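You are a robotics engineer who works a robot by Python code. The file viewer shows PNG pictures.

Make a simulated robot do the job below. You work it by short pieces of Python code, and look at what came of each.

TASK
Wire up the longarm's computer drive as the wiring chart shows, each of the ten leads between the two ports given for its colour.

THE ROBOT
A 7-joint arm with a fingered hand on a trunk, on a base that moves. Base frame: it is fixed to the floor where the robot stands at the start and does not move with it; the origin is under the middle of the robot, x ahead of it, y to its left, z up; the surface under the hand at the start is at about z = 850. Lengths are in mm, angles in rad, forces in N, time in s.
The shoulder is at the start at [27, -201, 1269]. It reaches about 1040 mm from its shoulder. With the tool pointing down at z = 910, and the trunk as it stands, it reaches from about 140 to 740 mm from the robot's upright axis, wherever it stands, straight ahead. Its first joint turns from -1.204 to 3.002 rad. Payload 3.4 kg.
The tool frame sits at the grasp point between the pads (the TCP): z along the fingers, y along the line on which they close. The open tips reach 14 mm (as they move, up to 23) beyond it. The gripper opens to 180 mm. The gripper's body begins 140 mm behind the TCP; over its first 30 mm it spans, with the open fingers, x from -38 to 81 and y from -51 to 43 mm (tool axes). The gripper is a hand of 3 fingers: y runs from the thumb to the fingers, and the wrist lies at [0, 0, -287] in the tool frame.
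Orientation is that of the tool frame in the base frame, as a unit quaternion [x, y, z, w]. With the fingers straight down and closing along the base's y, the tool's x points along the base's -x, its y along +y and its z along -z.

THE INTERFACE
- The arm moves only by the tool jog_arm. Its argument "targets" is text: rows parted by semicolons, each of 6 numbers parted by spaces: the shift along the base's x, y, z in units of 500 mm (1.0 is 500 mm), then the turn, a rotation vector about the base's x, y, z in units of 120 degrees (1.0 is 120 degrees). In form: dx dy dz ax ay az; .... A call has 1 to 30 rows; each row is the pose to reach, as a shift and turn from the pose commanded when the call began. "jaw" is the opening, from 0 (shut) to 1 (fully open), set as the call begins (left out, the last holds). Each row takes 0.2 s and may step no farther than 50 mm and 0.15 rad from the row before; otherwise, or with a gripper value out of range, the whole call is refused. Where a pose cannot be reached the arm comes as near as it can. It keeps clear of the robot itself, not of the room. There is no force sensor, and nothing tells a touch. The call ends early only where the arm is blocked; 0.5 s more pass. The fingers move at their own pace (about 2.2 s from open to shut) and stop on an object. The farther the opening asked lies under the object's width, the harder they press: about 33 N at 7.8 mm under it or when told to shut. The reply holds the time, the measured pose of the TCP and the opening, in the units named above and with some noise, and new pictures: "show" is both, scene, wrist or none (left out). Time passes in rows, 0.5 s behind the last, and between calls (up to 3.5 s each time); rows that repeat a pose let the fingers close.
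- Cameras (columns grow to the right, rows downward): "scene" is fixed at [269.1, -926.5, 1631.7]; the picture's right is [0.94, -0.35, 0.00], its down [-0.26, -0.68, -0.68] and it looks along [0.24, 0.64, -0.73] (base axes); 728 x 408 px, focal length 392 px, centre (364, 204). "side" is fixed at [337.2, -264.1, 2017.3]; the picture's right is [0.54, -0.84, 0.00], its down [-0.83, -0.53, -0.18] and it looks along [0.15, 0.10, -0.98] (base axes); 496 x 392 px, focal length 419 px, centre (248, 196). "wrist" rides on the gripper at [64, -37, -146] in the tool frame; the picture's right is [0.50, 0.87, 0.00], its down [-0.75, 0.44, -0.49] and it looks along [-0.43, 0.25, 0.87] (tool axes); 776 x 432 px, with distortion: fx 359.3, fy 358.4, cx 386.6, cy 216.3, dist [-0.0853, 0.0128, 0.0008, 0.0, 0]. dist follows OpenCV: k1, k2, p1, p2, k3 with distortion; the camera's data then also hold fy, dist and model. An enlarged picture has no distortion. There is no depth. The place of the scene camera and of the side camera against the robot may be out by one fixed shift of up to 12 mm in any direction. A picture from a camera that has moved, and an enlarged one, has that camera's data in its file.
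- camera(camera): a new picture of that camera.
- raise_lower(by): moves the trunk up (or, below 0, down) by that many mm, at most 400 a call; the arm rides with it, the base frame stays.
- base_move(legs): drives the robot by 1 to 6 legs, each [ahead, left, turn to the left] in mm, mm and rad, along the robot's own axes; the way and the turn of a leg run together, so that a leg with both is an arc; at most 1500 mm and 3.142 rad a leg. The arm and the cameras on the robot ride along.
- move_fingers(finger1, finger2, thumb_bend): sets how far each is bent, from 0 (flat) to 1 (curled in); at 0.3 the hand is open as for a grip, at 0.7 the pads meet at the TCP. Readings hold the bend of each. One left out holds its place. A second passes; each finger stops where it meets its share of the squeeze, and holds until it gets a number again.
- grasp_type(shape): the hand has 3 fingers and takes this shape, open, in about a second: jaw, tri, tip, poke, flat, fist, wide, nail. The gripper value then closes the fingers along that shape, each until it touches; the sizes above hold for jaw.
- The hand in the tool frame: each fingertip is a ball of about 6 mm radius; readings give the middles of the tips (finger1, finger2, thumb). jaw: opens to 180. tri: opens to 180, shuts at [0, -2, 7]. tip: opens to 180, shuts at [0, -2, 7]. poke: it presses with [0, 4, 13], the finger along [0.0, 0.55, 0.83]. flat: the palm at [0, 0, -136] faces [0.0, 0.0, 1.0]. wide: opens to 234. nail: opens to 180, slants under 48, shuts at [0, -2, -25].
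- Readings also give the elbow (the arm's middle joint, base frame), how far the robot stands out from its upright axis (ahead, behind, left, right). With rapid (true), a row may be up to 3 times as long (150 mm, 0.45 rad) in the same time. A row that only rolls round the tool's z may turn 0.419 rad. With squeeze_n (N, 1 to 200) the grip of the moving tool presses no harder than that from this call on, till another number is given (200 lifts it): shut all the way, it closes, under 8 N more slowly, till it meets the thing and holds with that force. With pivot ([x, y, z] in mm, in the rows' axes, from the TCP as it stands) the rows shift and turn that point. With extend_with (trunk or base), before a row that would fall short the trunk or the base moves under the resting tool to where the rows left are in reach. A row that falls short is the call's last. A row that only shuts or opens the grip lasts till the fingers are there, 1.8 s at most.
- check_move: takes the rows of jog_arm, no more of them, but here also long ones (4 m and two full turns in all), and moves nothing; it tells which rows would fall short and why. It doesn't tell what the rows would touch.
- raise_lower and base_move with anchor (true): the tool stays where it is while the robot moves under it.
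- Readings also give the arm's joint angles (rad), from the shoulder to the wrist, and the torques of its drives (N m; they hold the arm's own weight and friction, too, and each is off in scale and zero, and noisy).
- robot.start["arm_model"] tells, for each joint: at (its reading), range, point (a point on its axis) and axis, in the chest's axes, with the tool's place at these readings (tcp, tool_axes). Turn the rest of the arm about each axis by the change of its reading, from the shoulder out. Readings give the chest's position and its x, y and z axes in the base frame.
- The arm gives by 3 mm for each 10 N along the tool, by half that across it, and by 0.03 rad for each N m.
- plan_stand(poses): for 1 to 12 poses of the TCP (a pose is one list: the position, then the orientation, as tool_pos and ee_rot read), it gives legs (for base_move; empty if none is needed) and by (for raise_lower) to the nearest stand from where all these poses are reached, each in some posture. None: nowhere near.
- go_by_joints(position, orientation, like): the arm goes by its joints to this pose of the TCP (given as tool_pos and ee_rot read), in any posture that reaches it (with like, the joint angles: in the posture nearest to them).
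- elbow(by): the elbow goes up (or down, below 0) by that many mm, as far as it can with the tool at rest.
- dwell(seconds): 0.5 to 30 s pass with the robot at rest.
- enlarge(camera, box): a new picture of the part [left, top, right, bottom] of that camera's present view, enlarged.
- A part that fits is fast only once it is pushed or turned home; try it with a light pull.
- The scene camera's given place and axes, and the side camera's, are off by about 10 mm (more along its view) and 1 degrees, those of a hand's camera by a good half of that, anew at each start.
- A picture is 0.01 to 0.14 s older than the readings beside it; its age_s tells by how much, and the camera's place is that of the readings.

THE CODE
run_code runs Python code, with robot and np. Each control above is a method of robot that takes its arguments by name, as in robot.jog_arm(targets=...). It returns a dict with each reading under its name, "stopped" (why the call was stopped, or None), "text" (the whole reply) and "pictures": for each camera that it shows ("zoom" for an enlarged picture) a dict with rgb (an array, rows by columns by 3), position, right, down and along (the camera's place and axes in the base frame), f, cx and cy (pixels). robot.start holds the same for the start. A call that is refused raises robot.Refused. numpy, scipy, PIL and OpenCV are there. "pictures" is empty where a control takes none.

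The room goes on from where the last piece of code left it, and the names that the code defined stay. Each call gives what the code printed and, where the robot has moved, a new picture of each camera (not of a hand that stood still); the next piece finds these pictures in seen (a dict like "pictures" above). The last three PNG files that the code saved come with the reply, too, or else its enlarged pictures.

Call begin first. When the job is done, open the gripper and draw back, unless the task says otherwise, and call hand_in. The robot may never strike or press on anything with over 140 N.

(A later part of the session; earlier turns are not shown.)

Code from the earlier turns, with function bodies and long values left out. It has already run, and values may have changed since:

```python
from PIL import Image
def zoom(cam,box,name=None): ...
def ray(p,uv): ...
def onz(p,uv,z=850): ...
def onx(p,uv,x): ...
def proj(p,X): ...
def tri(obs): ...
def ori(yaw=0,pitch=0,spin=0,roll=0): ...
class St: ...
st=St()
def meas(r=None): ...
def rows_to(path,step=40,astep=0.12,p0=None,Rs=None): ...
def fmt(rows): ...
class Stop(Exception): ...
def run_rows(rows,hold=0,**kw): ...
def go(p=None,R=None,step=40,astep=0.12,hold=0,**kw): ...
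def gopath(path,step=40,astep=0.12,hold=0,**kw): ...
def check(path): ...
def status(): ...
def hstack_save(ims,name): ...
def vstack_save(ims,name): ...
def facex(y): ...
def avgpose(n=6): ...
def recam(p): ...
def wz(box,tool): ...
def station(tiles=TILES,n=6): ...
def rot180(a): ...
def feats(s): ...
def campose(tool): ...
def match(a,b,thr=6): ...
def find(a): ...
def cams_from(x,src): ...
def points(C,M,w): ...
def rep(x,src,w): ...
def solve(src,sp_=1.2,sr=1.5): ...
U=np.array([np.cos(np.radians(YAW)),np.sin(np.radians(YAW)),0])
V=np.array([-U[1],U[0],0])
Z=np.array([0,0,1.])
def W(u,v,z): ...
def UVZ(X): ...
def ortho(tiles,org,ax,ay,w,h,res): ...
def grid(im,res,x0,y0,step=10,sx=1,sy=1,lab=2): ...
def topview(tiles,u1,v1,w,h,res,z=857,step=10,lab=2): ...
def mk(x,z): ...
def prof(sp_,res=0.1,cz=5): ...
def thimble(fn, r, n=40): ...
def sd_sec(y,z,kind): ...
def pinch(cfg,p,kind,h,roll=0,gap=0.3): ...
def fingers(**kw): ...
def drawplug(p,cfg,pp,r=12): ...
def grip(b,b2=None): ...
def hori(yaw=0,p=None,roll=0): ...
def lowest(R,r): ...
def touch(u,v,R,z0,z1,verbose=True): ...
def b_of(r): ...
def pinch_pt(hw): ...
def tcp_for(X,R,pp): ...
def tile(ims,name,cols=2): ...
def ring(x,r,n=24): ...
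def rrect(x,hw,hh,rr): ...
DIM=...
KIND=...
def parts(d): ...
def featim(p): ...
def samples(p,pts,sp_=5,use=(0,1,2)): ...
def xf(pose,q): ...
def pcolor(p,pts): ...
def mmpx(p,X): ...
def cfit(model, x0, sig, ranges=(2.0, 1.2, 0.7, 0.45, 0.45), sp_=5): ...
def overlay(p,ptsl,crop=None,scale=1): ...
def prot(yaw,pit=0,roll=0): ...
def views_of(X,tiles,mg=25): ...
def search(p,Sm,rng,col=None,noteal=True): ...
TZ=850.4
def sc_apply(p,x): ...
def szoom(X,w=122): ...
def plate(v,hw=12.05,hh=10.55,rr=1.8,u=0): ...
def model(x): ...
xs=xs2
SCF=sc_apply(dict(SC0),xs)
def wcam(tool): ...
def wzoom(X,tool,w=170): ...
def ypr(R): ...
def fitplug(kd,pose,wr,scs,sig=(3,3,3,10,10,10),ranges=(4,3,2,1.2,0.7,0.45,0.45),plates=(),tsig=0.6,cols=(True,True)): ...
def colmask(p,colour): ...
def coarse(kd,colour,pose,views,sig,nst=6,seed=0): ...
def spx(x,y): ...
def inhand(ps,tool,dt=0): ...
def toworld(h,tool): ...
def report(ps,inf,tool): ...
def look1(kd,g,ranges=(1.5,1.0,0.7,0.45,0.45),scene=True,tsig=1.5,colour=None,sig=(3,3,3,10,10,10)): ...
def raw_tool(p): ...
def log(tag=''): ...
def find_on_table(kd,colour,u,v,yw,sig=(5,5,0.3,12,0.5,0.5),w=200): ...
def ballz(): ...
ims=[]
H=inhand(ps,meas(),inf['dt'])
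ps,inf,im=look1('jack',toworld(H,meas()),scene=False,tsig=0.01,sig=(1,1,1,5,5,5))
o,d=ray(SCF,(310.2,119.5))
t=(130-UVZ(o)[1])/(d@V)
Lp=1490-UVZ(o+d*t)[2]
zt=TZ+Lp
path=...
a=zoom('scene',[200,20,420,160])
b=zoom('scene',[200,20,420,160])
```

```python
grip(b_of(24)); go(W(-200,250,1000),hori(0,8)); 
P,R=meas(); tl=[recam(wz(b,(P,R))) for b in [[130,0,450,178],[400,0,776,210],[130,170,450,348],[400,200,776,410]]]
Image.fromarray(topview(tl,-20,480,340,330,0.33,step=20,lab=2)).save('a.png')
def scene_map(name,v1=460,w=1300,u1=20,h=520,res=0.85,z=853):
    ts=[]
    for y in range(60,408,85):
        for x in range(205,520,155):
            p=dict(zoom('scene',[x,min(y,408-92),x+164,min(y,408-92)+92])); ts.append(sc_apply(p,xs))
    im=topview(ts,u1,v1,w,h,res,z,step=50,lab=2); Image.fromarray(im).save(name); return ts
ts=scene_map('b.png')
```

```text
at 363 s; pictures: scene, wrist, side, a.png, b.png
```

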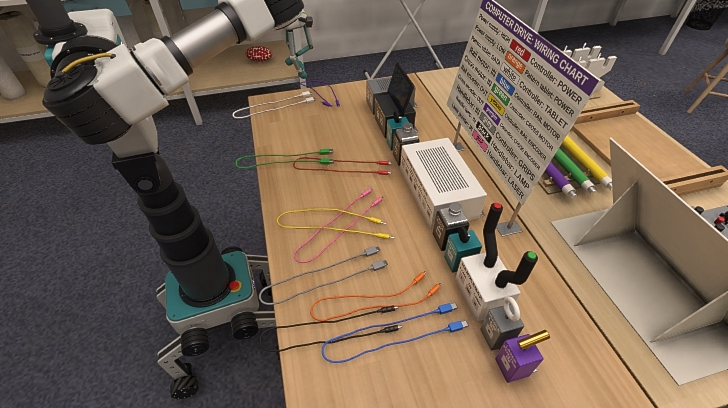

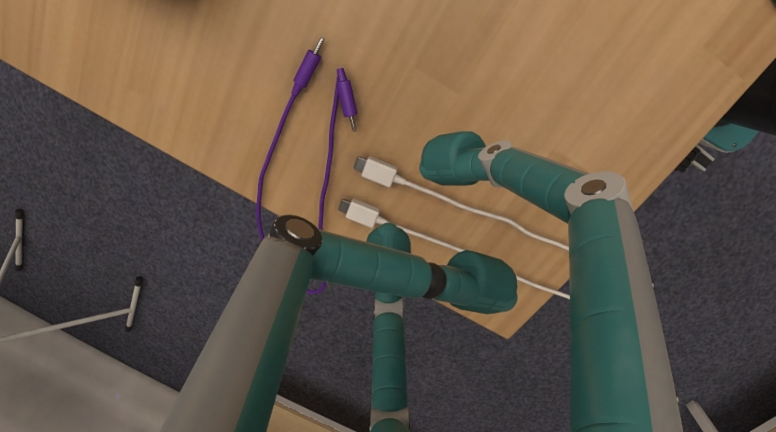

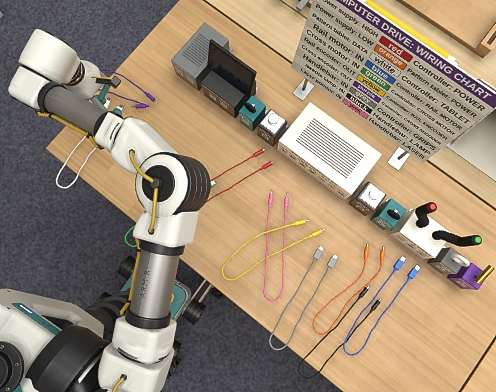

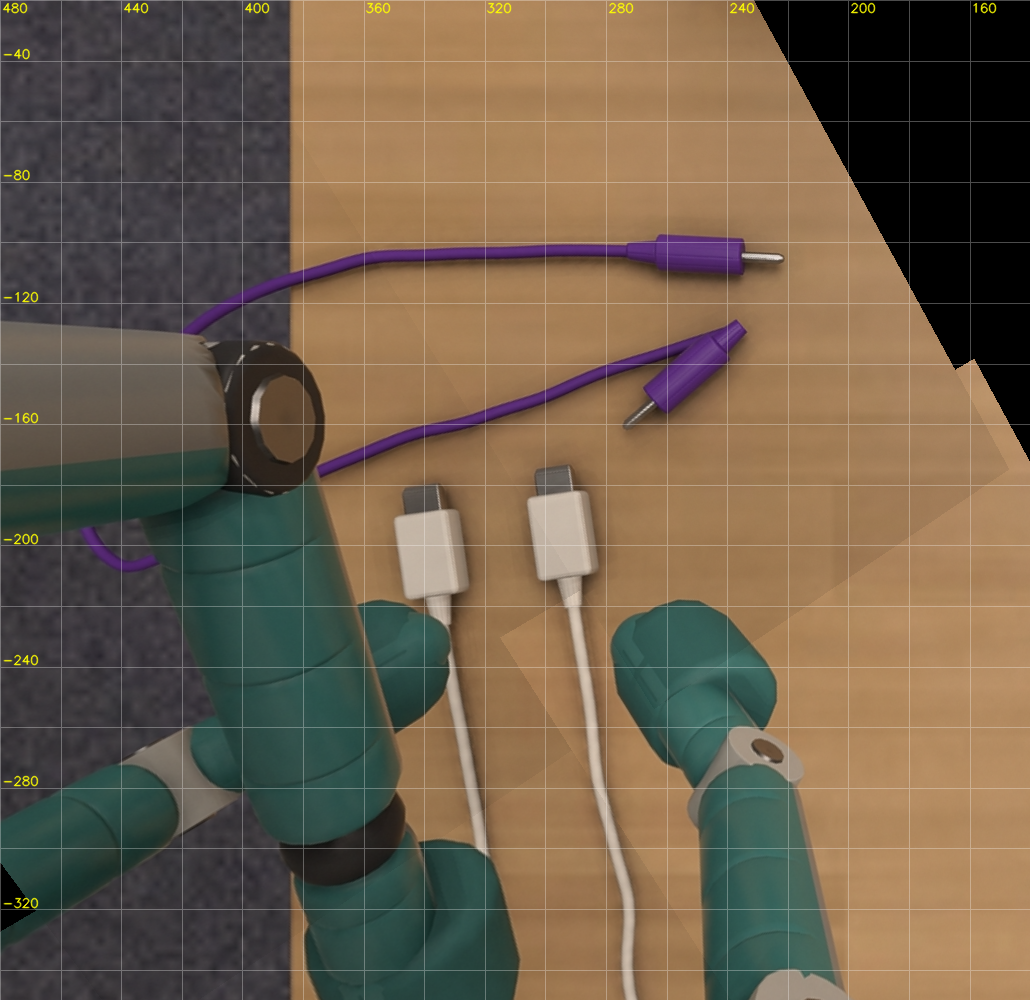

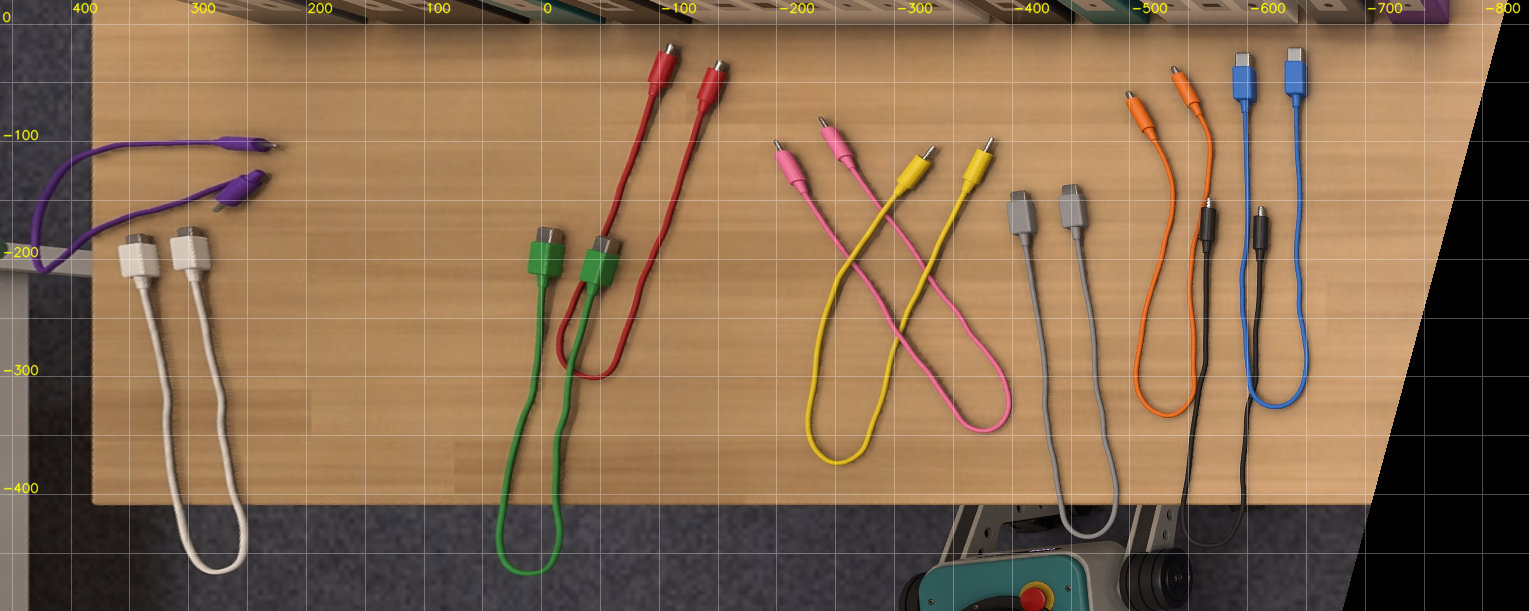

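```python
def resync(r):
    st.last=r; st.p,st.R=meas(r)
def base_v(): 
    x,y,h=st.last['robot x, y, heading']; return UVZ(np.array([x,y,0.]))[:2],h
def base_to(v,u=None):
    x,y,h=st.last['robot x, y, heading']; cur=UVZ(np.array([x,y,0.]))
    d=V*(v-cur[1])+U*((BU if u is None else u)-cur[0]); a=d[0]*np.cos(h)+d[1]*np.sin(h); l=-d[0]*np.sin(h)+d[1]*np.cos(h)
    r=robot.base_move(legs=[[float(a),float(l),float(-0.003-h)]]); resync(r); print('base',r['stopped'],r['robot x, y, heading'],base_v(),'tool',UVZ(st.p))
    return r
BU=base_v()[0][0]; print(base_v())
go(W(-200,60,1020),hori(0,8))
r=base_to(130); print(r['text']); print(r['pictures'].keys(),{k:v for k,v in r['pictures']['scene'].items() if k!='rgb'})
```

```text
(array([-683.21,  -65.27]), -0.003)
base None [17.8, 198.9, 0.003] (array([-683.27,  131.7 ]), 0.003) tool [-206.47  254.15 1018.8 ]
time: 366.7
tool_pos: [504.4, 273.4, 1018.8]
ee_rot: [-0.67, 0.74, -0.049, 0.048]
width: 49.8
shape: fingers
bend: [0.62, 0.62, 1.0]
fingertips: [[20.7, 11.3, 6.8], [-20.6, 11.4, 6.3], [0.0, 53.0, -37.6]]
joint angles: [1.965, 0.267, -1.803, 2.026, 1.695, -1.337, -1.321]
joint torques: [20.43, 0.4, 11.21, -2.09, -0.89, -0.08, 0.05]
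elbow: [405.1, -73.9, 1377.4]
trunk travel left (down, up): [-359.0, 183.0]
robot x, y, heading: [17.8, 198.9, 0.003]
stands out: [520.0, 276.0, 269.0, 348.0]
chest position: [31.9, 193.1, 1253.1]
chest axes: [[0.9994, 0.0012, -0.0344], [-0.0011, 1.0, 0.0049], [0.0344, -0.0048, 0.9994]]
dict_keys(['scene']) {'position': array([ 269.1, -926.5, 1631.7]), 'right': array([ 0.94, -0.35,  0.  ]), 'down': array([-0.26, -0.68, -0.68]), 'along': array([ 0.24,  0.64, -0.73]), 'f': 391.6, 'cx': 364.0, 'cy': 204.0, 'age_s': 0.039}
at 367 s; pictures: scene, wrist, side
```

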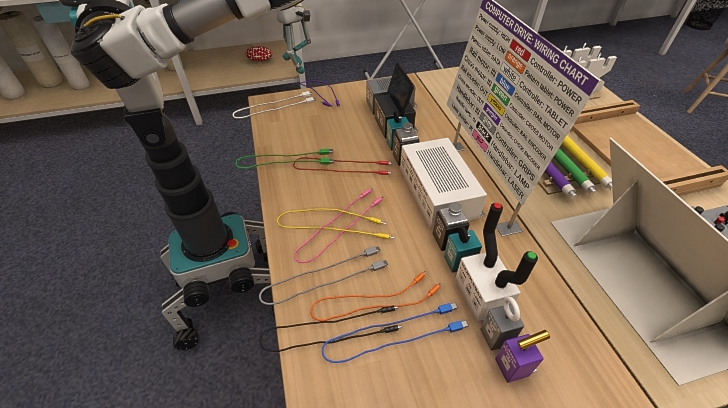

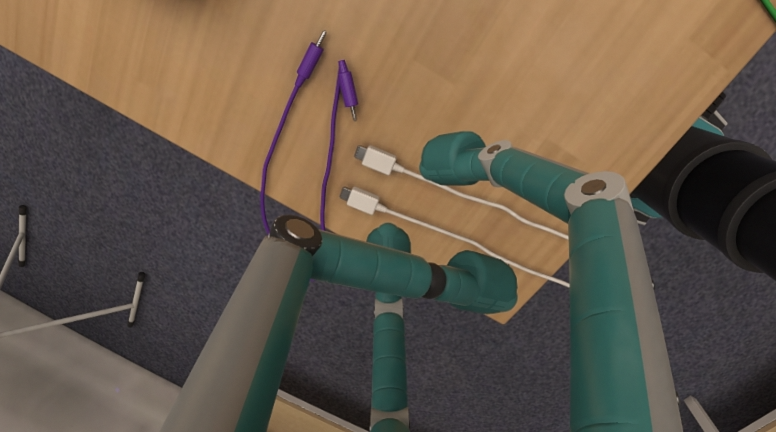

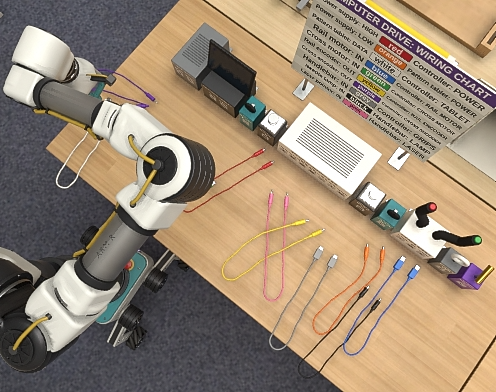

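```python
PITCH=15
def r_of(hw): return (hw+5.8)/0.866
def reach_ok(path):
    t=check(path)
    if not t.startswith('every'): print('NOT IN REACH:',t[:300]); raise Stop('reach')
def safego(path,**kw):
    rows=rows_to(path,150,0.45); reach_ok(rows[:30]); r=gopath(path,**kw)
    if r['elbow'][2]<1080: print('elbow low',r['elbow']); raise Stop('elbow')
    return r
def hover(colour,u,v,yw,sg=-19,p=None,zt=None,sig=(5,5,0.3,12,0.5,0.5),gap=7):
    kd=KIND[colour];d=DIM[kd];pp=pinch_pt(d['hw']);R=hori(yw,p)
    X=xf((W(u,v,TZ+6),prot(yw)),[sg,0,0]); tp=tcp_for(X+Z*32,R,pp)
    grip(b_of(r_of(d['hw'])+gap+3))
    zt=zt or max(st.p[2],940)
    safego([(st.p*[1,1,0]+Z*zt,st.R),(tp*[1,1,0]+Z*zt,R),(tp,R)])
    ps,im=find_on_table(kd,colour,u,v,yw,sig)
    return ps,im
def pick(colour,ps,sg=-19,p=None,sq=4.4,lift=35,gap=4,zoff=0):
    kd=KIND[colour];d=DIM[kd];pp=pinch_pt(d['hw']);yw=ypr(ps[1])[0];R=hori(yw,p)
    X=xf(ps,[sg,0,0]);X[2]=TZ+6
    grip(b_of(r_of(d['hw'])+gap))
    go(tcp_for(X+Z*14,R,pp),R,step=15); go(tcp_for(X+Z*7,R,pp),step=5)
    ps,im0=find_on_table(kd,colour,*UVZ(ps[0])[:2],yw,(1.5,1.5,.3,4,.5,.5)); P,Rm=meas()
    X=xf(ps,[sg,0,0]);X[2]=TZ+6+zoff; yw=ypr(ps[1])[0]; R=hori(yw,p)
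    tgt=tcp_for(X,R,pp)-(P-st.p)*[1,1,0]; ez=[(P-st.p)[2]]
    r=go(tgt+Z*(3.5-ez[0]),R,step=5); ez.append((meas()[0]-st.p)[2]); ft=np.array(r['fingertips'][:2]); touched=False
    while st.p[2]+np.mean(ez)>tgt[2]+0.25-(0 if zoff else 0.7):
        r=go(st.p-Z*0.6)
        if not np.allclose(r['fingertips'][:2],ft): touched=True; break
        ez.append((meas()[0]-st.p)[2])
    print('touched',touched,'ball z %.1f'%(st.p[2]+np.mean(ez)+R.apply(pp)[2]),'n',len(ez))
    grip(b_of(r_of(d['hw'])-sq)); st.last=robot.dwell(seconds=1)
    go(st.p+Z*8,step=4); go(st.p+Z*(lift-8),step=10)
    g=(meas()[0]+meas()[1].apply(pp+[0,-1.2,0])-Z*1+prot(yw).apply([-sg,0,0]),prot(yw))
    ps,inf,im=look1(kd,g,colour=colour,tsig=1.0); print('ft',st.last['fingertips'][:2])
    st.H=inhand(ps,meas(),inf['dt']); st.colour=colour
    return ps,[im0,im]
def relook(scene=True):
    ps,inf,im=look1(KIND[st.colour],toworld(st.H,meas()),scene=scene,tsig=1.0,colour=st.colour,sig=(2,2,2,6,6,6)); st.H=inhand(ps,meas(),inf['dt']); return ps,im
ps,im=hover('purple',-105,235,-92); status()
ps,ims=pick('purple',ps)
p0=st.p.copy()
run_rows([(p0+V*dv+Z*dz,st.R) for dv,dz in [(-20,0),(10,10),(-20,0),(10,10),(-20,0),(10,10),(-20,0),(0,0)]]*2)
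ps,i2=relook(); print(st.last['fingertips'])
tile(ims+[im,i2],'a.png',2)
```

```text
purple at [-104.03  235.22  855.98] [-93.24   0.04  -0.  ] inl 0.75 score 340
pos [605.3 262.8 897.7] err [-0.08  4.41  0.68] rot err(deg) [-0.17  0.49 -0.11] w 49.8 q [1.737, -0.056, -2.028, 1.318, 1.806, -1.431, -0.141] elbow [427.8, 49.6, 1307.7]
purple at [-104.52  235.82  855.96] [-93.15  -0.09  -0.  ] inl 0.74 score 310
touched True ball z 857.1 n 6
plug [-101.54  220.59  889.05] ypr [-83.26  -5.13   0.01] inl 0.76 dt [2.54 0.27 1.09] balls [-29.9   1.1   2.5] [-29.6  14.3   1.2]
ft [[4.3, 2.9, 6.9], [-8.8, 5.2, 7.5]]
plug [-105.54  218.88  888.08] ypr [-80.05  -9.14   0.28] inl 0.60 dt [1.57 0.49 0.97] balls [-30.    1.5   1.1] [-28.9  14.7  -0.1]
[[4.3, 2.9, 6.9], [-8.8, 5.2, 7.5], [0.0, 53.0, -37.6]]
at 387 s; pictures: scene, wrist, side, a.png
```

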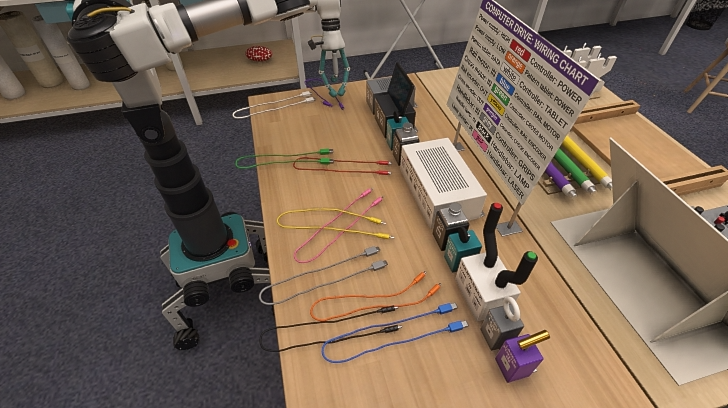

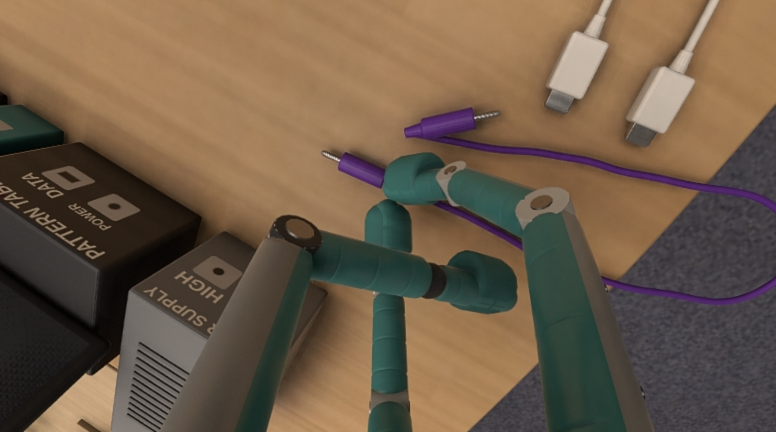

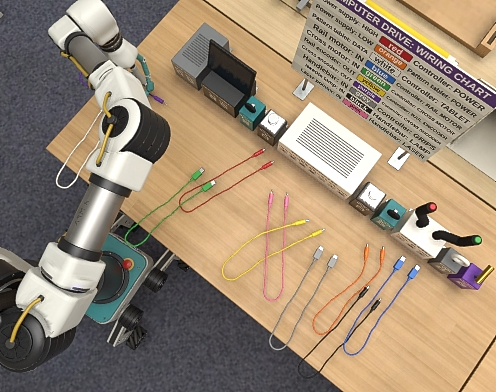

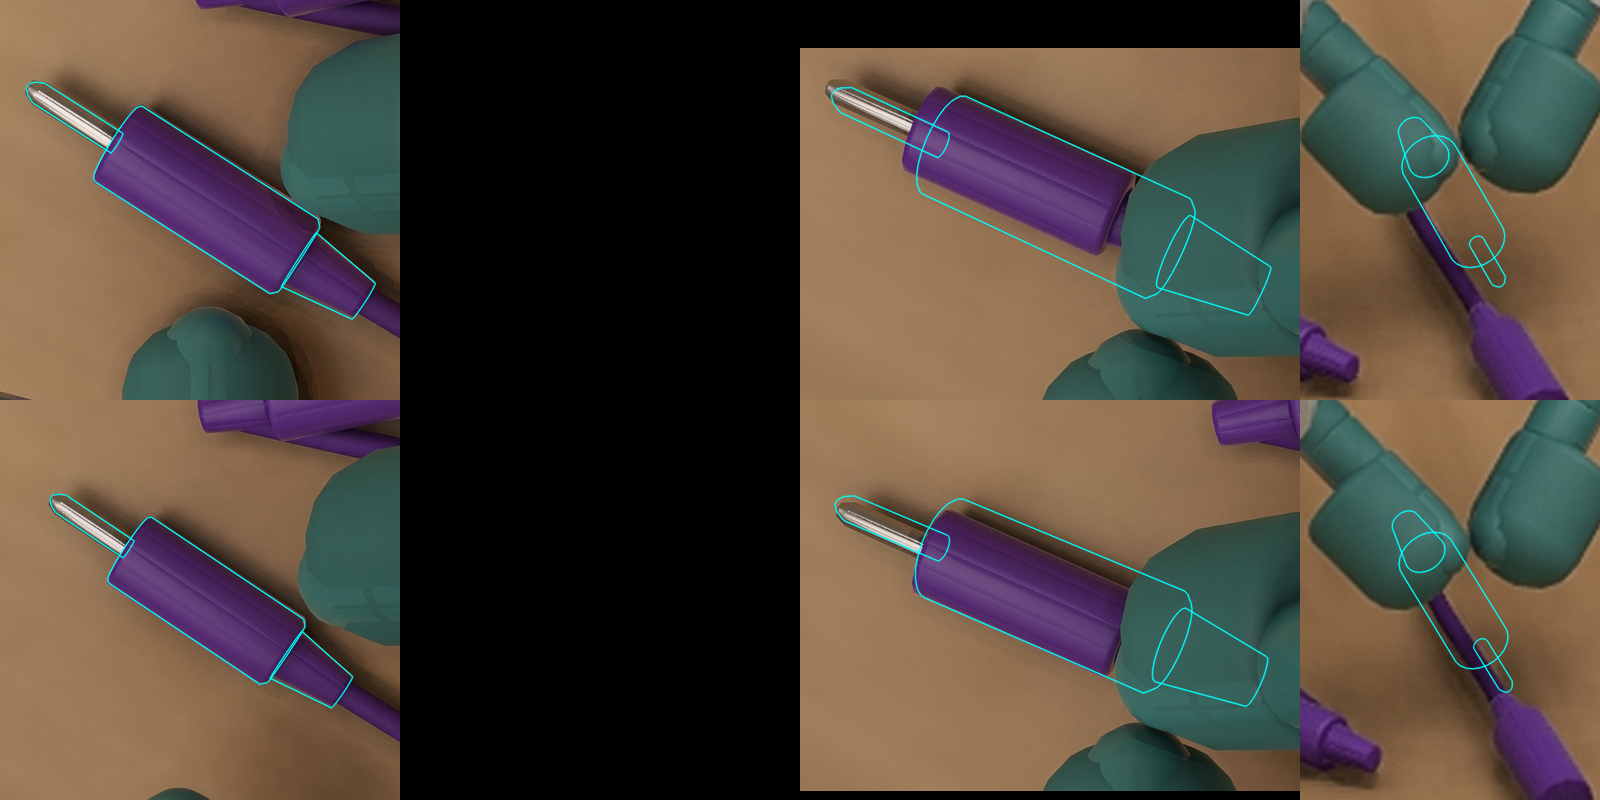

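```python
print(st.last['bend'])
def pick(colour,ps,sg=-19,p=None,sq=4.0,lift=35,gap=4,clear=1.1):
    kd=KIND[colour];d=DIM[kd];pp=pinch_pt(d['hw']);yw=ypr(ps[1])[0];R=hori(yw,p)
    X=xf(ps,[sg,0,0]);X[2]=TZ+6
    grip(b_of(r_of(d['hw'])+gap+3))
    go(tcp_for(X+Z*14,R,pp),R,step=15); go(tcp_for(X+Z*7,R,pp),step=5)
    ps,im0=find_on_table(kd,colour,*UVZ(ps[0])[:2],yw,(1.5,1.5,.3,4,.5,.5)); P,Rm=meas()
    X=xf(ps,[sg,0,0]);X[2]=TZ+6; yw=ypr(ps[1])[0]; R=hori(yw,p)
    tgt=tcp_for(X,R,pp)-(P-st.p)*[1,1,0]; ez=[(P-st.p)[2]]
    go(tgt+Z*(6-ez[0]),R,step=5); grip(b_of(r_of(d['hw'])+gap)); st.last=robot.dwell(seconds=0.5)
    r=go(tgt+Z*(3.5-ez[0]),R,step=5); ez.append((meas()[0]-st.p)[2]); ft=np.array(r['fingertips'][:2]); touched=False
    while st.p[2]+np.mean(ez)>tgt[2]-0.6:
        r=go(st.p-Z*0.6)
        if not np.allclose(r['fingertips'][:2],ft): touched=True; break
        ez.append((meas()[0]-st.p)[2])
    zt=st.p[2]; print('touched',touched,'ball z %.1f'%(st.p[2]+np.mean(ez)+R.apply(pp)[2]),'n',len(ez))
    go(st.p+Z*3.5); go(st.p*[1,1,0]+Z*(zt+clear),step=1.3)
    st.dbg=[zoom('wrist',[310,140,480,235])]; print('pre',st.last['fingertips'][:2])
    grip(b_of(r_of(d['hw'])-sq)); print('closed',st.last['fingertips'][:2]); st.last=robot.dwell(seconds=1); print('closed',st.last['fingertips'][:2],st.last['bend'])
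    st.dbg.append(zoom('wrist',[310,140,480,235]))
    go(st.p+Z*8,step=4); go(st.p+Z*(lift-8),step=10)
    g=(meas()[0]+meas()[1].apply(pp+[0,-1.2,0])-Z*1+prot(yw).apply([-sg,0,0]),prot(yw))
    ps,inf,im=look1(kd,g,colour=colour,tsig=1.0); print('ft',st.last['fingertips'][:2])
    st.H=inhand(ps,meas(),inf['dt']); st.colour=colour
    return ps,[im0,im]
ps,im=hover('purple',-103,213,-85,sig=(8,8,.3,12,.5,.5))
ps,ims=pick('purple',ps)
tile(st.dbg+ims,'a.png',2)
```

```text
[0.71, 0.68, 1.0]
purple at [-93.82 210.36 856.17] [-84.18  -0.16  -0.  ] inl 0.73 score 321
purple at [-93.75 211.3  855.88] [-84.54   0.1    0.  ] inl 0.69 score 314
touched True ball z 858.1 n 5
pre [[16.2, 8.9, 7.3], [-16.2, 9.3, 7.4]]
closed [[9.6, 5.4, 7.7], [-10.5, 5.0, 7.5]]
closed [[9.6, 5.4, 7.7], [-9.4, 5.4, 8.0]] [0.68, 0.68, 1.0]
plug [-92.23 207.38 891.69] ypr [-85.71   3.08   0.02] inl 0.72 dt [ 0.85 -0.14  0.33] balls [-18.2 -10.    4.6] [-18.5   9.    4.3]
ft [[9.6, 5.4, 7.7], [-9.4, 5.4, 8.0]]
at 402 s; pictures: scene, wrist, side, a.png
```

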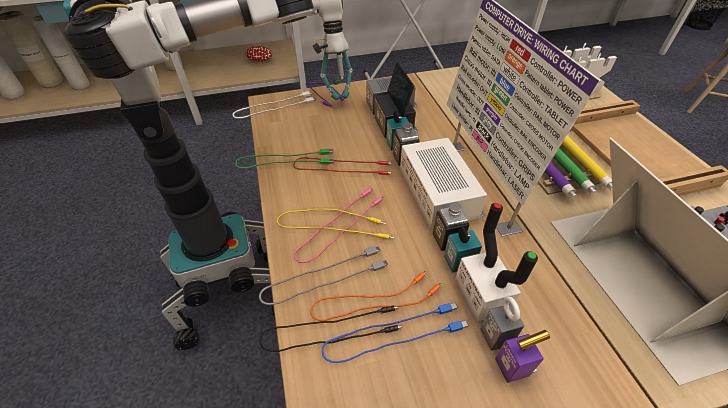

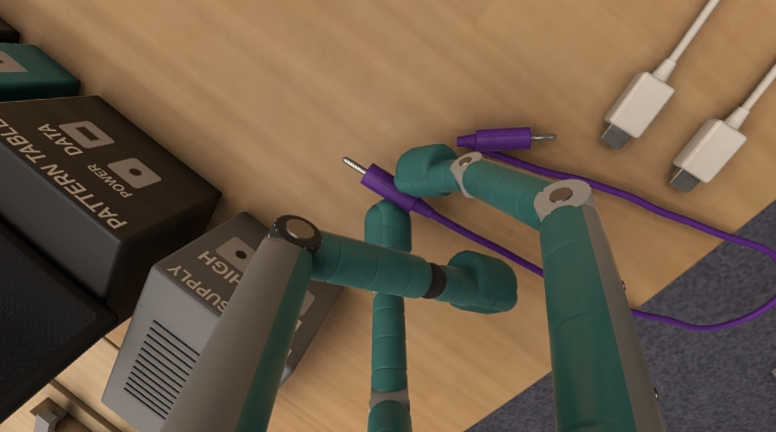

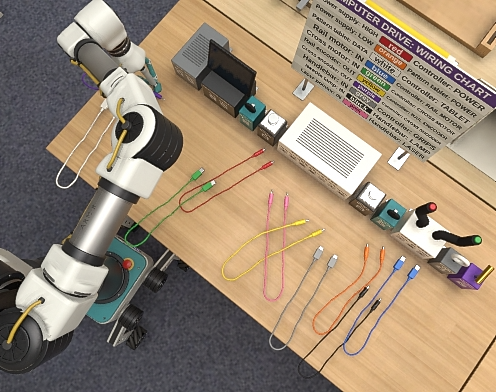

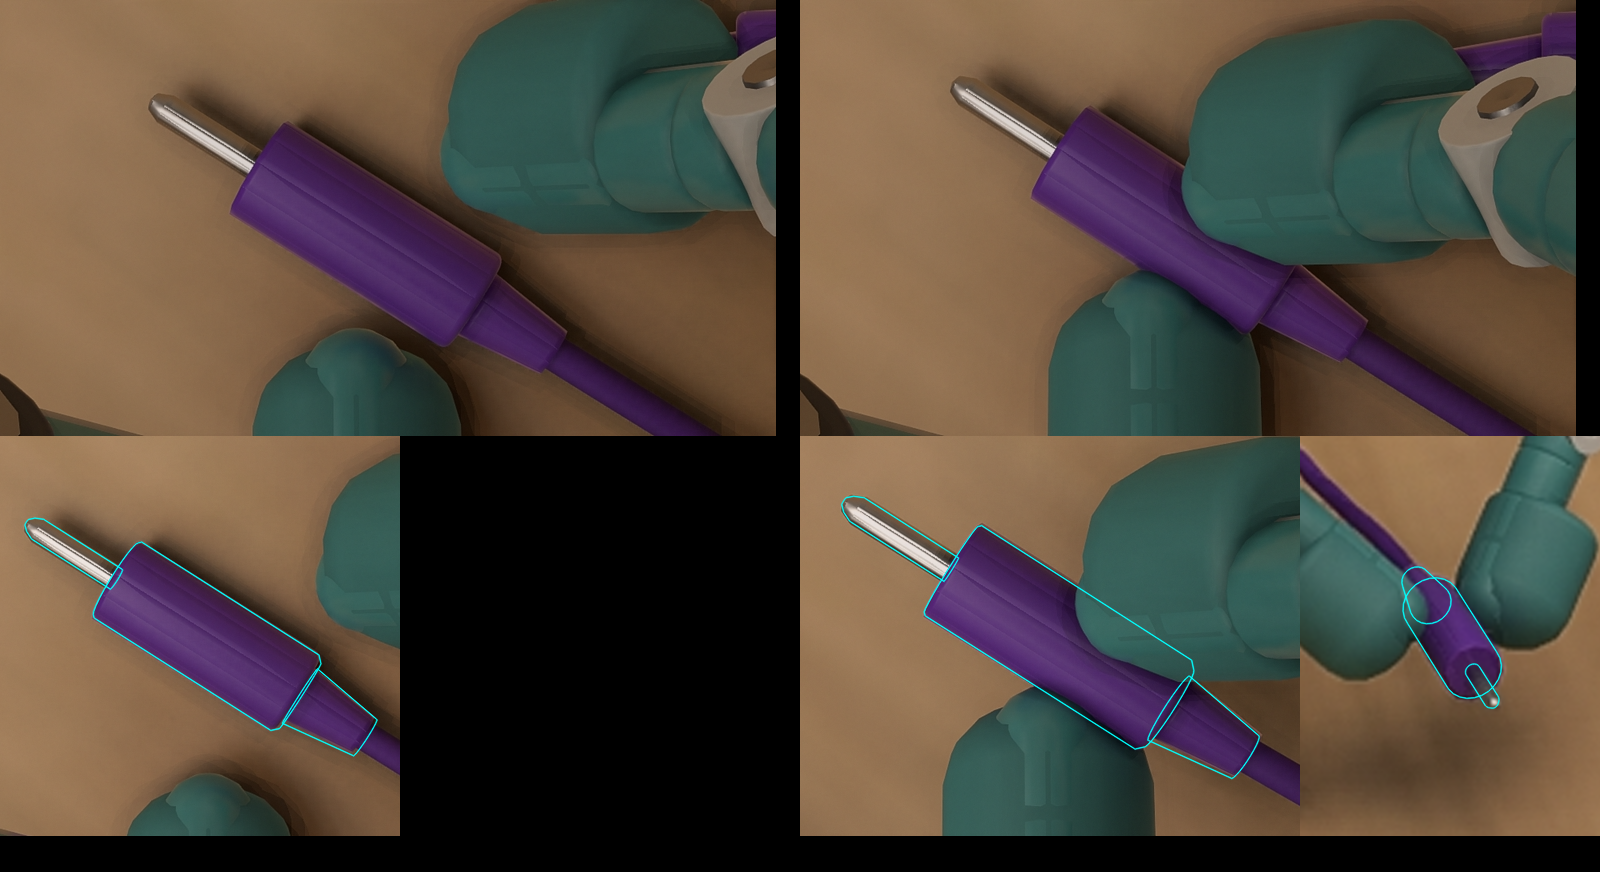

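```python
go(st.p+Z*30,step=10)
safego([(W(-135,170,925),hori(-45)),(W(-135,100,925),hori(0))],step=15,astep=0.07)
ps,i1=relook()
safego([(W(-135,-160,925),hori(0))],step=20)
ps,i2=relook(); status()
tile([i1,i2],'a.png',2)
```

```text
plug [-124.4    97.49  913.53] ypr [18.71 10.78 -0.78] inl 0.60 dt [ 0.13  0.02 -0.  ] balls [-14.1  -0.5   3.6] [-8.4 18.5  2.7]
plug [-127.64 -164.57  914.23] ypr [22.   13.57 -1.49] inl 0.32 dt [-0.16  0.15  0.11] balls [-8.2  1.5  2.4] [-1.6 20.1  1.1]
pos [ 537.  -142.9  923.3] err [ 2.61  2.9  -1.7 ] rot err(deg) [-0.15 -0.05 -0.04] w 51.5 q [1.861, 1.26, -2.135, 2.243, 1.183, -1.173, -1.974] elbow [187.0, -360.3, 1295.1]
at 412 s; pictures: scene, wrist, side, a.png
```

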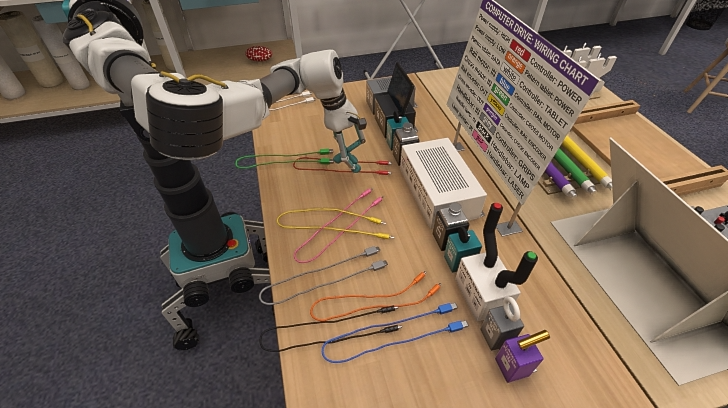

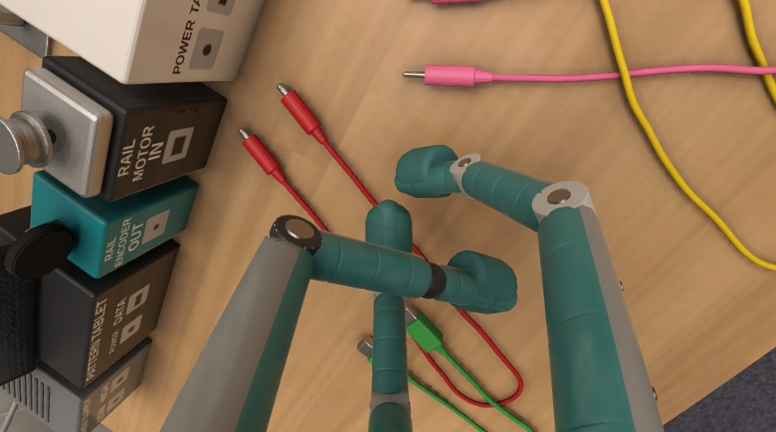

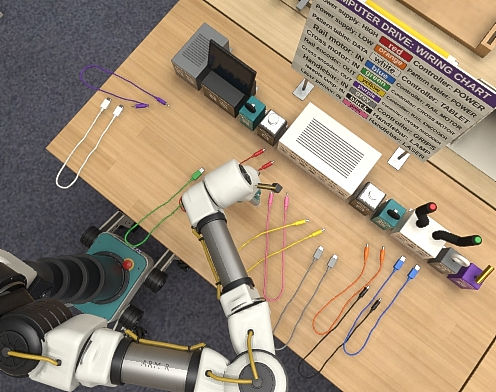

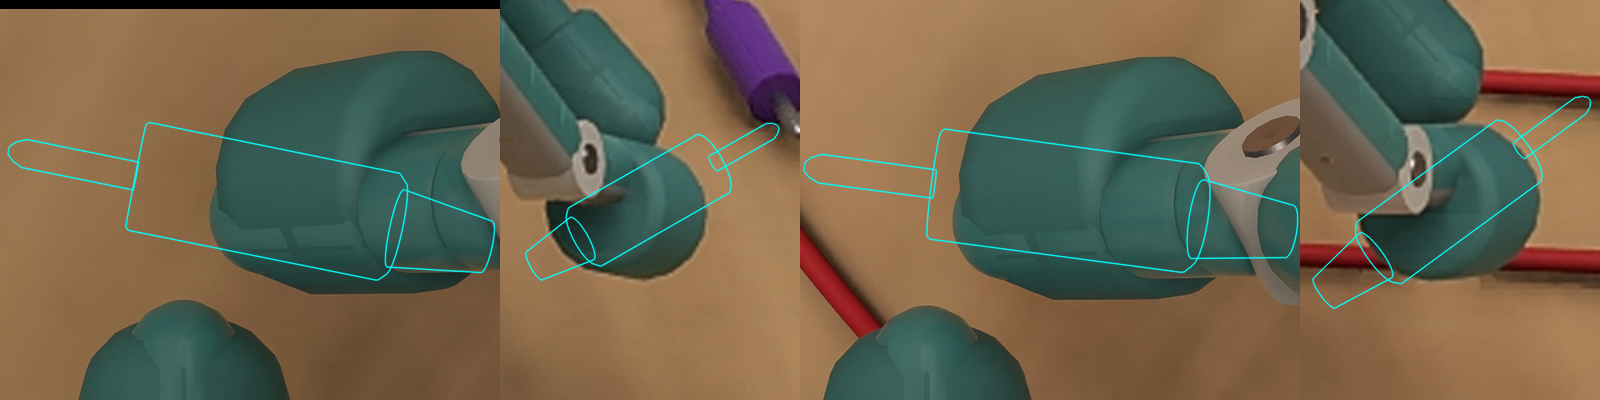

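```python
def held_ok(ps,inf): return inf['inl']>0.5
_pick_old=pick
def pick(colour,ps,sg=-19,p=None,b=0.71,lift=30,gap=3.5,clear=0.7,sqn=None):
    kd=KIND[colour];d=DIM[kd];pp=pinch_pt(d['hw']-0.8);yw=ypr(ps[1])[0];R=hori(yw,p)
    X=xf(ps,[sg,0,0]);X[2]=TZ+6
    grip(b_of(r_of(d['hw'])+gap+4))
    go(tcp_for(X+Z*14,R,pp),R,step=15,**({} if sqn is None else dict(squeeze_n=sqn))); go(tcp_for(X+Z*7,R,pp),step=5)
    ps,im0=find_on_table(kd,colour,*UVZ(ps[0])[:2],yw,(1.5,1.5,.3,4,.5,.5)); P,Rm=meas()
    X=xf(ps,[sg,0,0]);X[2]=TZ+6; yw=ypr(ps[1])[0]; R=hori(yw,p)
    tgt=tcp_for(X,R,pp)-(P-st.p)*[1,1,0]; ez=[(P-st.p)[2]]
    go(tgt+Z*(6-ez[0]),R,step=5); grip(b_of(r_of(d['hw'])+gap-1)); st.last=robot.dwell(seconds=1)
    r=go(tgt+Z*(4-ez[0]),R,step=5); ez.append((meas()[0]-st.p)[2]); ft=np.array(r['fingertips'][:2]); touched=False
    if d['t']=='c' or kd=='usbA':
        while st.p[2]+np.mean(ez)>tgt[2]+0.2:
            r=go(st.p-Z*0.5)
            if not np.allclose(r['fingertips'][:2],ft): touched=True; break
            ez.append((meas()[0]-st.p)[2])
        zt=st.p[2]; print('touched',touched,'ball z %.1f'%(st.p[2]+np.mean(ez)+R.apply(pp)[2]),'n',len(ez))
        go(st.p+Z*3); go(st.p*[1,1,0]+Z*(zt+clear),step=1.2)
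    else:
        go(tgt+Z*(2.8-np.mean(ez)))
    st.dbg=[zoom('wrist',[310,140,480,235])]; f0=st.last['fingertips'][:2]
    grip(b); st.last=robot.dwell(seconds=1.5); print('pre',f0,'closed',st.last['fingertips'][:2],st.last['bend'])
    st.dbg.append(zoom('wrist',[310,140,480,235]))
    go(st.p+Z*8,step=4); go(st.p+Z*(lift-8),step=10)
    g=(meas()[0]+meas()[1].apply(np.mean(st.last['fingertips'][:2],0))-Z*2.5+prot(yw).apply([-sg,0,0]),prot(yw))
    ps,inf,im=look1(kd,g,colour=colour,tsig=1.0); print('ft',st.last['fingertips'][:2])
    st.H=inhand(ps,meas(),inf['dt']); st.colour=colour
    return ps,[im0,im]
ps,im=hover('purple',-90,200,-85,sig=(10,10,.3,15,.5,.5))
ps,ims=pick('purple',ps)
p0=st.p.copy()
run_rows([(p0+V*dv+Z*dz,st.R) for dv,dz in [(-20,0),(10,10),(-20,0),(10,10),(-20,0),(10,10),(-20,0),(0,0)]]*2)
ps,i2=relook(); print(st.last['fingertips'])
tile(st.dbg+ims[1:]+[i2],'a.png',2)
```

```text
purple at [-91.38 202.86 856.11] [-84.3   0.   -0. ] inl 0.74 score 330
purple at [-92.98 202.33 856.59] [-84.43   0.04   0.  ] inl 0.71 score 327
touched True ball z 858.8 n 4
pre [[14.5, 9.1, 6.5], [-15.5, 8.9, 7.0]] closed [[9.3, 3.1, 8.5], [-7.0, 1.8, 6.8]] [0.69, 0.7, 1.0]
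plug [-92.45 197.57 882.39] ypr [-86.74   0.1    0.01] inl 0.82 dt [0.14 0.14 0.47] balls [-18.8  -8.6   4.7] [-20.5   6.4   5.8]
ft [[7.5, 3.5, 9.8], [-7.5, 4.3, 8.3]]
plug [-91.9  198.66 880.21] ypr [-86.95  -0.1    0.01] inl 0.83 dt [1.   0.04 0.45] balls [-20.8  -9.1   5.4] [-20.5   6.1   6.6]
[[7.7, 5.5, 9.3], [-7.5, 4.3, 8.3], [0.0, 53.0, -37.6]]
at 435 s; pictures: scene, wrist, side, a.png
```

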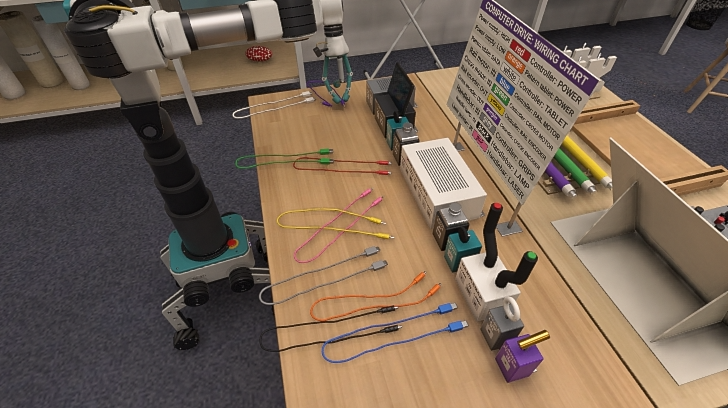

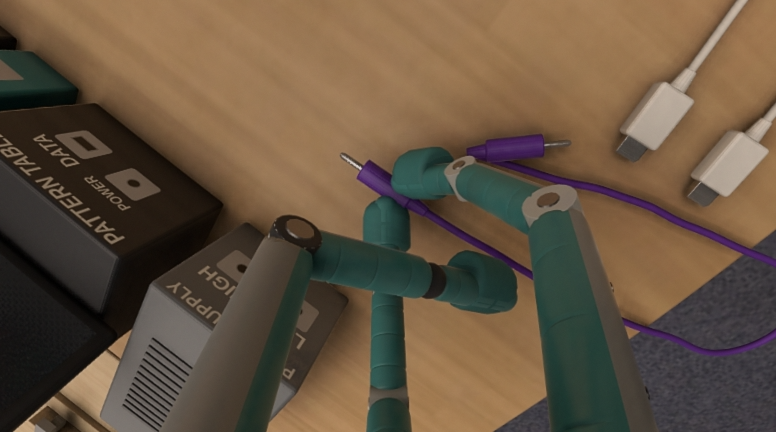

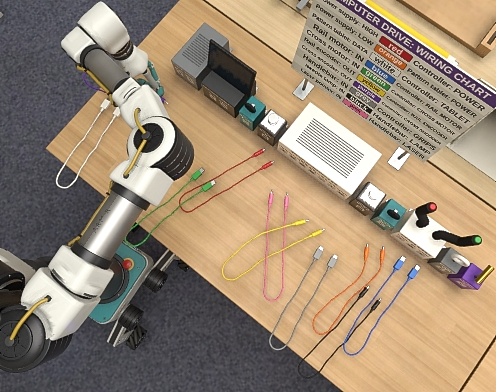

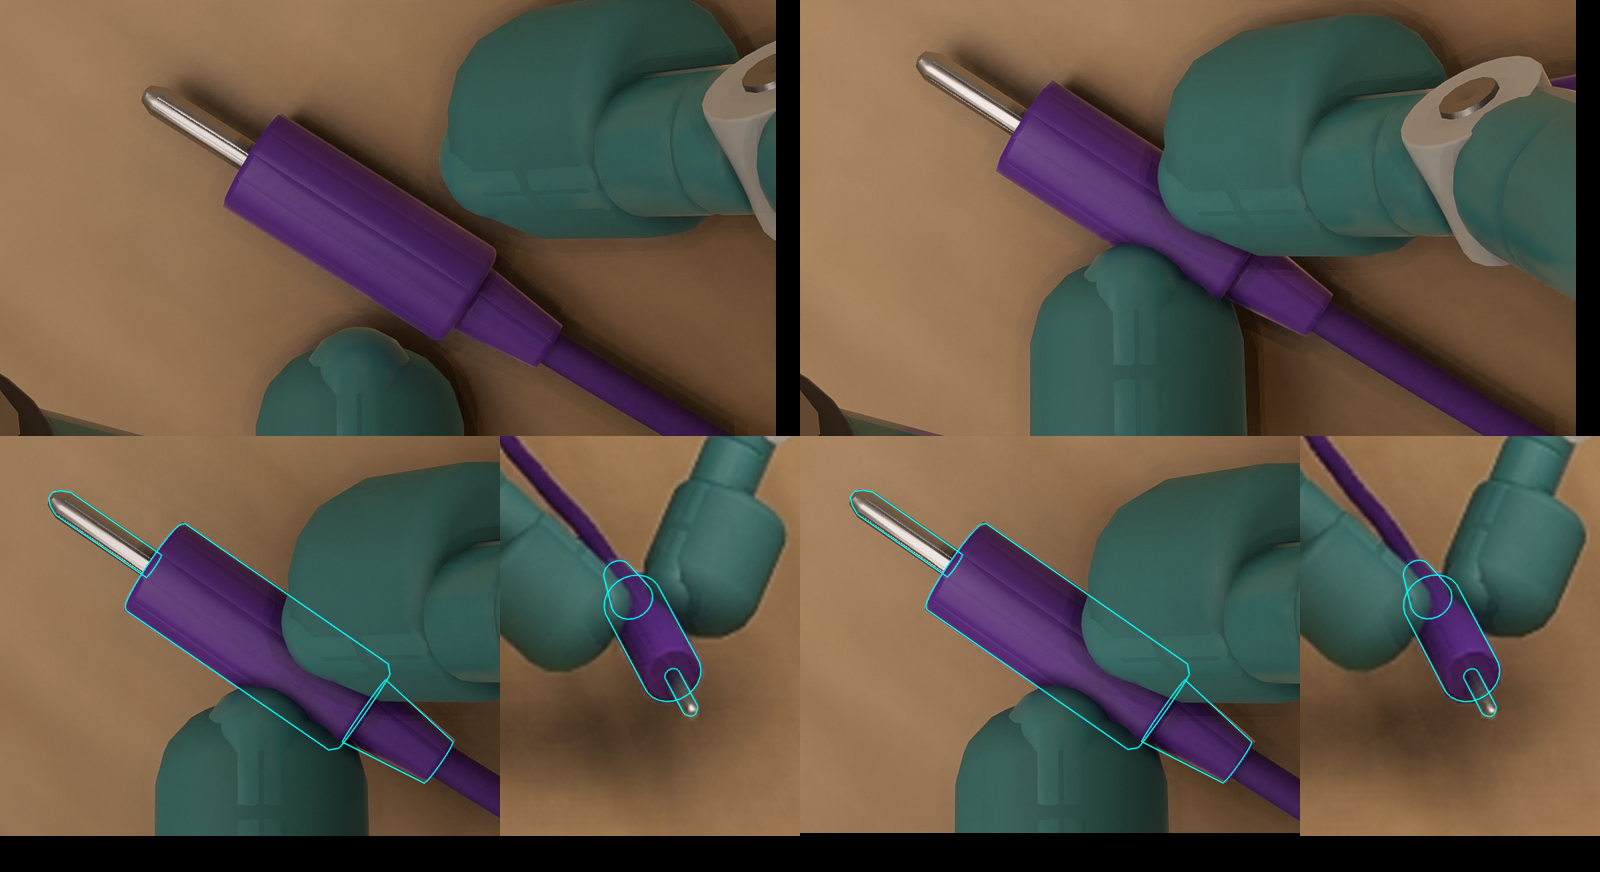

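```python
def place(colour,b_open=None):
    d=DIM[KIND[colour]]; ps=toworld(st.H,meas()); zc=min(xf(ps,[-28,0,0])[2],ps[0][2])
    go(st.p-Z*max(0,zc-(TZ+d['hh'])-6),step=15); go(st.p-Z*5.7,step=3)
    grip(b_of(r_of(d['hw'])+7)); st.last=robot.dwell(seconds=0.5); go(st.p+Z*25,step=10)
def pick(colour,ps,sg=-19,p=None,b=0.71,lift=30,gap=3.5,bz=None,light=3.3,sqn=None):
    kd=KIND[colour];d=DIM[kd];pp=pinch_pt(d['hw']-0.8);yw=ypr(ps[1])[0];R=hori(yw,p)
    bz=bz or {'jack':858.2,'barrel':858.2,'usbA':858.3,'usbB':859.0}[kd]
    X=xf(ps,[sg,0,0]);X[2]=bz
    grip(b_of(r_of(d['hw'])+gap+4))
    go(tcp_for(X+Z*12,R,pp),R,step=15,**({} if sqn is None else dict(squeeze_n=sqn))); go(tcp_for(X+Z*6,R,pp),step=5)
    ps,im0=find_on_table(kd,colour,*UVZ(ps[0])[:2],yw,(1.5,1.5,.3,4,.5,.5)); P,Rm=meas()
    X=xf(ps,[sg,0,0]);X[2]=bz; yw=ypr(ps[1])[0]; R=hori(yw,p)
    tgt=tcp_for(X,R,pp)-(P-st.p)*[1,1,0]; e0=(P-st.p)[2]; ez=[]
    go(tgt+Z*(5-e0),R,step=5); grip(b_of(r_of(d['hw'])+gap-1)); st.last=robot.dwell(seconds=0.5)
    for h in (4.2,3.4,2.6,1.9,1.2,0.6,0.0):
        go(tgt+Z*(h-(np.mean(ez[-5:]) if len(ez)>1 else e0))); ez.append((meas()[0]-st.p)[2])
    print('ball z %.1f'%(st.p[2]+np.mean(ez[-5:])+R.apply(pp)[2]),np.round(ez,1))
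    f0=st.last['fingertips'][:2]
    grip(b_of(r_of(d['hw'])-light)); st.last=robot.dwell(seconds=1); f1=st.last['fingertips'][:2]
    st.dbg=[zoom('wrist',[310,140,480,235])]
    go(st.p+Z*4,step=2)
    grip(b); st.last=robot.dwell(seconds=1.5); print('pre',f0,'light',f1,'firm',st.last['fingertips'][:2],st.last['bend'])
    st.dbg.append(zoom('wrist',[310,140,480,235]))
    go(st.p+Z*(lift-4),step=10)
    g=(meas()[0]+meas()[1].apply(np.mean(st.last['fingertips'][:2],0))-Z*2.5+prot(yw).apply([-sg,0,0]),prot(yw))
    ps,inf,im=look1(kd,g,colour=colour,tsig=1.0); print('ft',st.last['fingertips'][:2])
    st.H=inhand(ps,meas(),inf['dt']); st.colour=colour
    return ps,[im0,im]
place('purple')
ps,im=find_on_table('jack','purple',-92,198,-87)
ps,ims=pick('purple',ps)
p0=st.p.copy()
run_rows([(p0+V*dv+Z*dz,st.R) for dv,dz in [(-20,0),(10,10),(-20,0),(10,10),(-20,0),(10,10),(-20,0),(0,0)]]*2)
ps,i2=relook(); print(st.last['fingertips'])
tile(st.dbg+ims[1:]+[i2],'a.png',2)
```

```text
purple at [-91.94 201.4  855.61] [-88.1    0.09   0.  ] inl 0.73 score 324
purple at [-90.72 200.79 855.71] [-87.8    0.02   0.  ] inl 0.73 score 320
ball z 858.9 [-1.4 -2.3 -0.8  0.4  1.7  0.4  1.1]
pre [[14.9, 8.9, 7.4], [-16.1, 8.8, 7.4]] light [[6.3, 11.9, 4.9], [-13.9, 14.6, 4.8]] firm [[3.2, 1.8, 6.1], [-5.1, -11.1, 8.6]] [0.71, 0.72, 1.0]
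plug [-79.45 199.53 886.85] ypr [-48.27  -0.98  -0.05] inl 0.54 dt [-0.07 -0.06  0.01] balls [-23.8  -2.6   3.2] [-8.5 -4.6  4.3]
ft [[3.2, 1.8, 6.1], [-5.1, -11.1, 8.6]]
plug [-75.67 197.86 889.1 ] ypr [-45.35   2.67  -0.15] inl 0.72 dt [-0.18 -0.19 -0.05] balls [-25.   -4.    3.6] [-9.7 -6.8  3.7]
[[3.2, 1.8, 6.1], [-5.1, -11.1, 8.6], [0.0, 53.0, -37.6]]
at 458 s; pictures: scene, wrist, side, a.png
```

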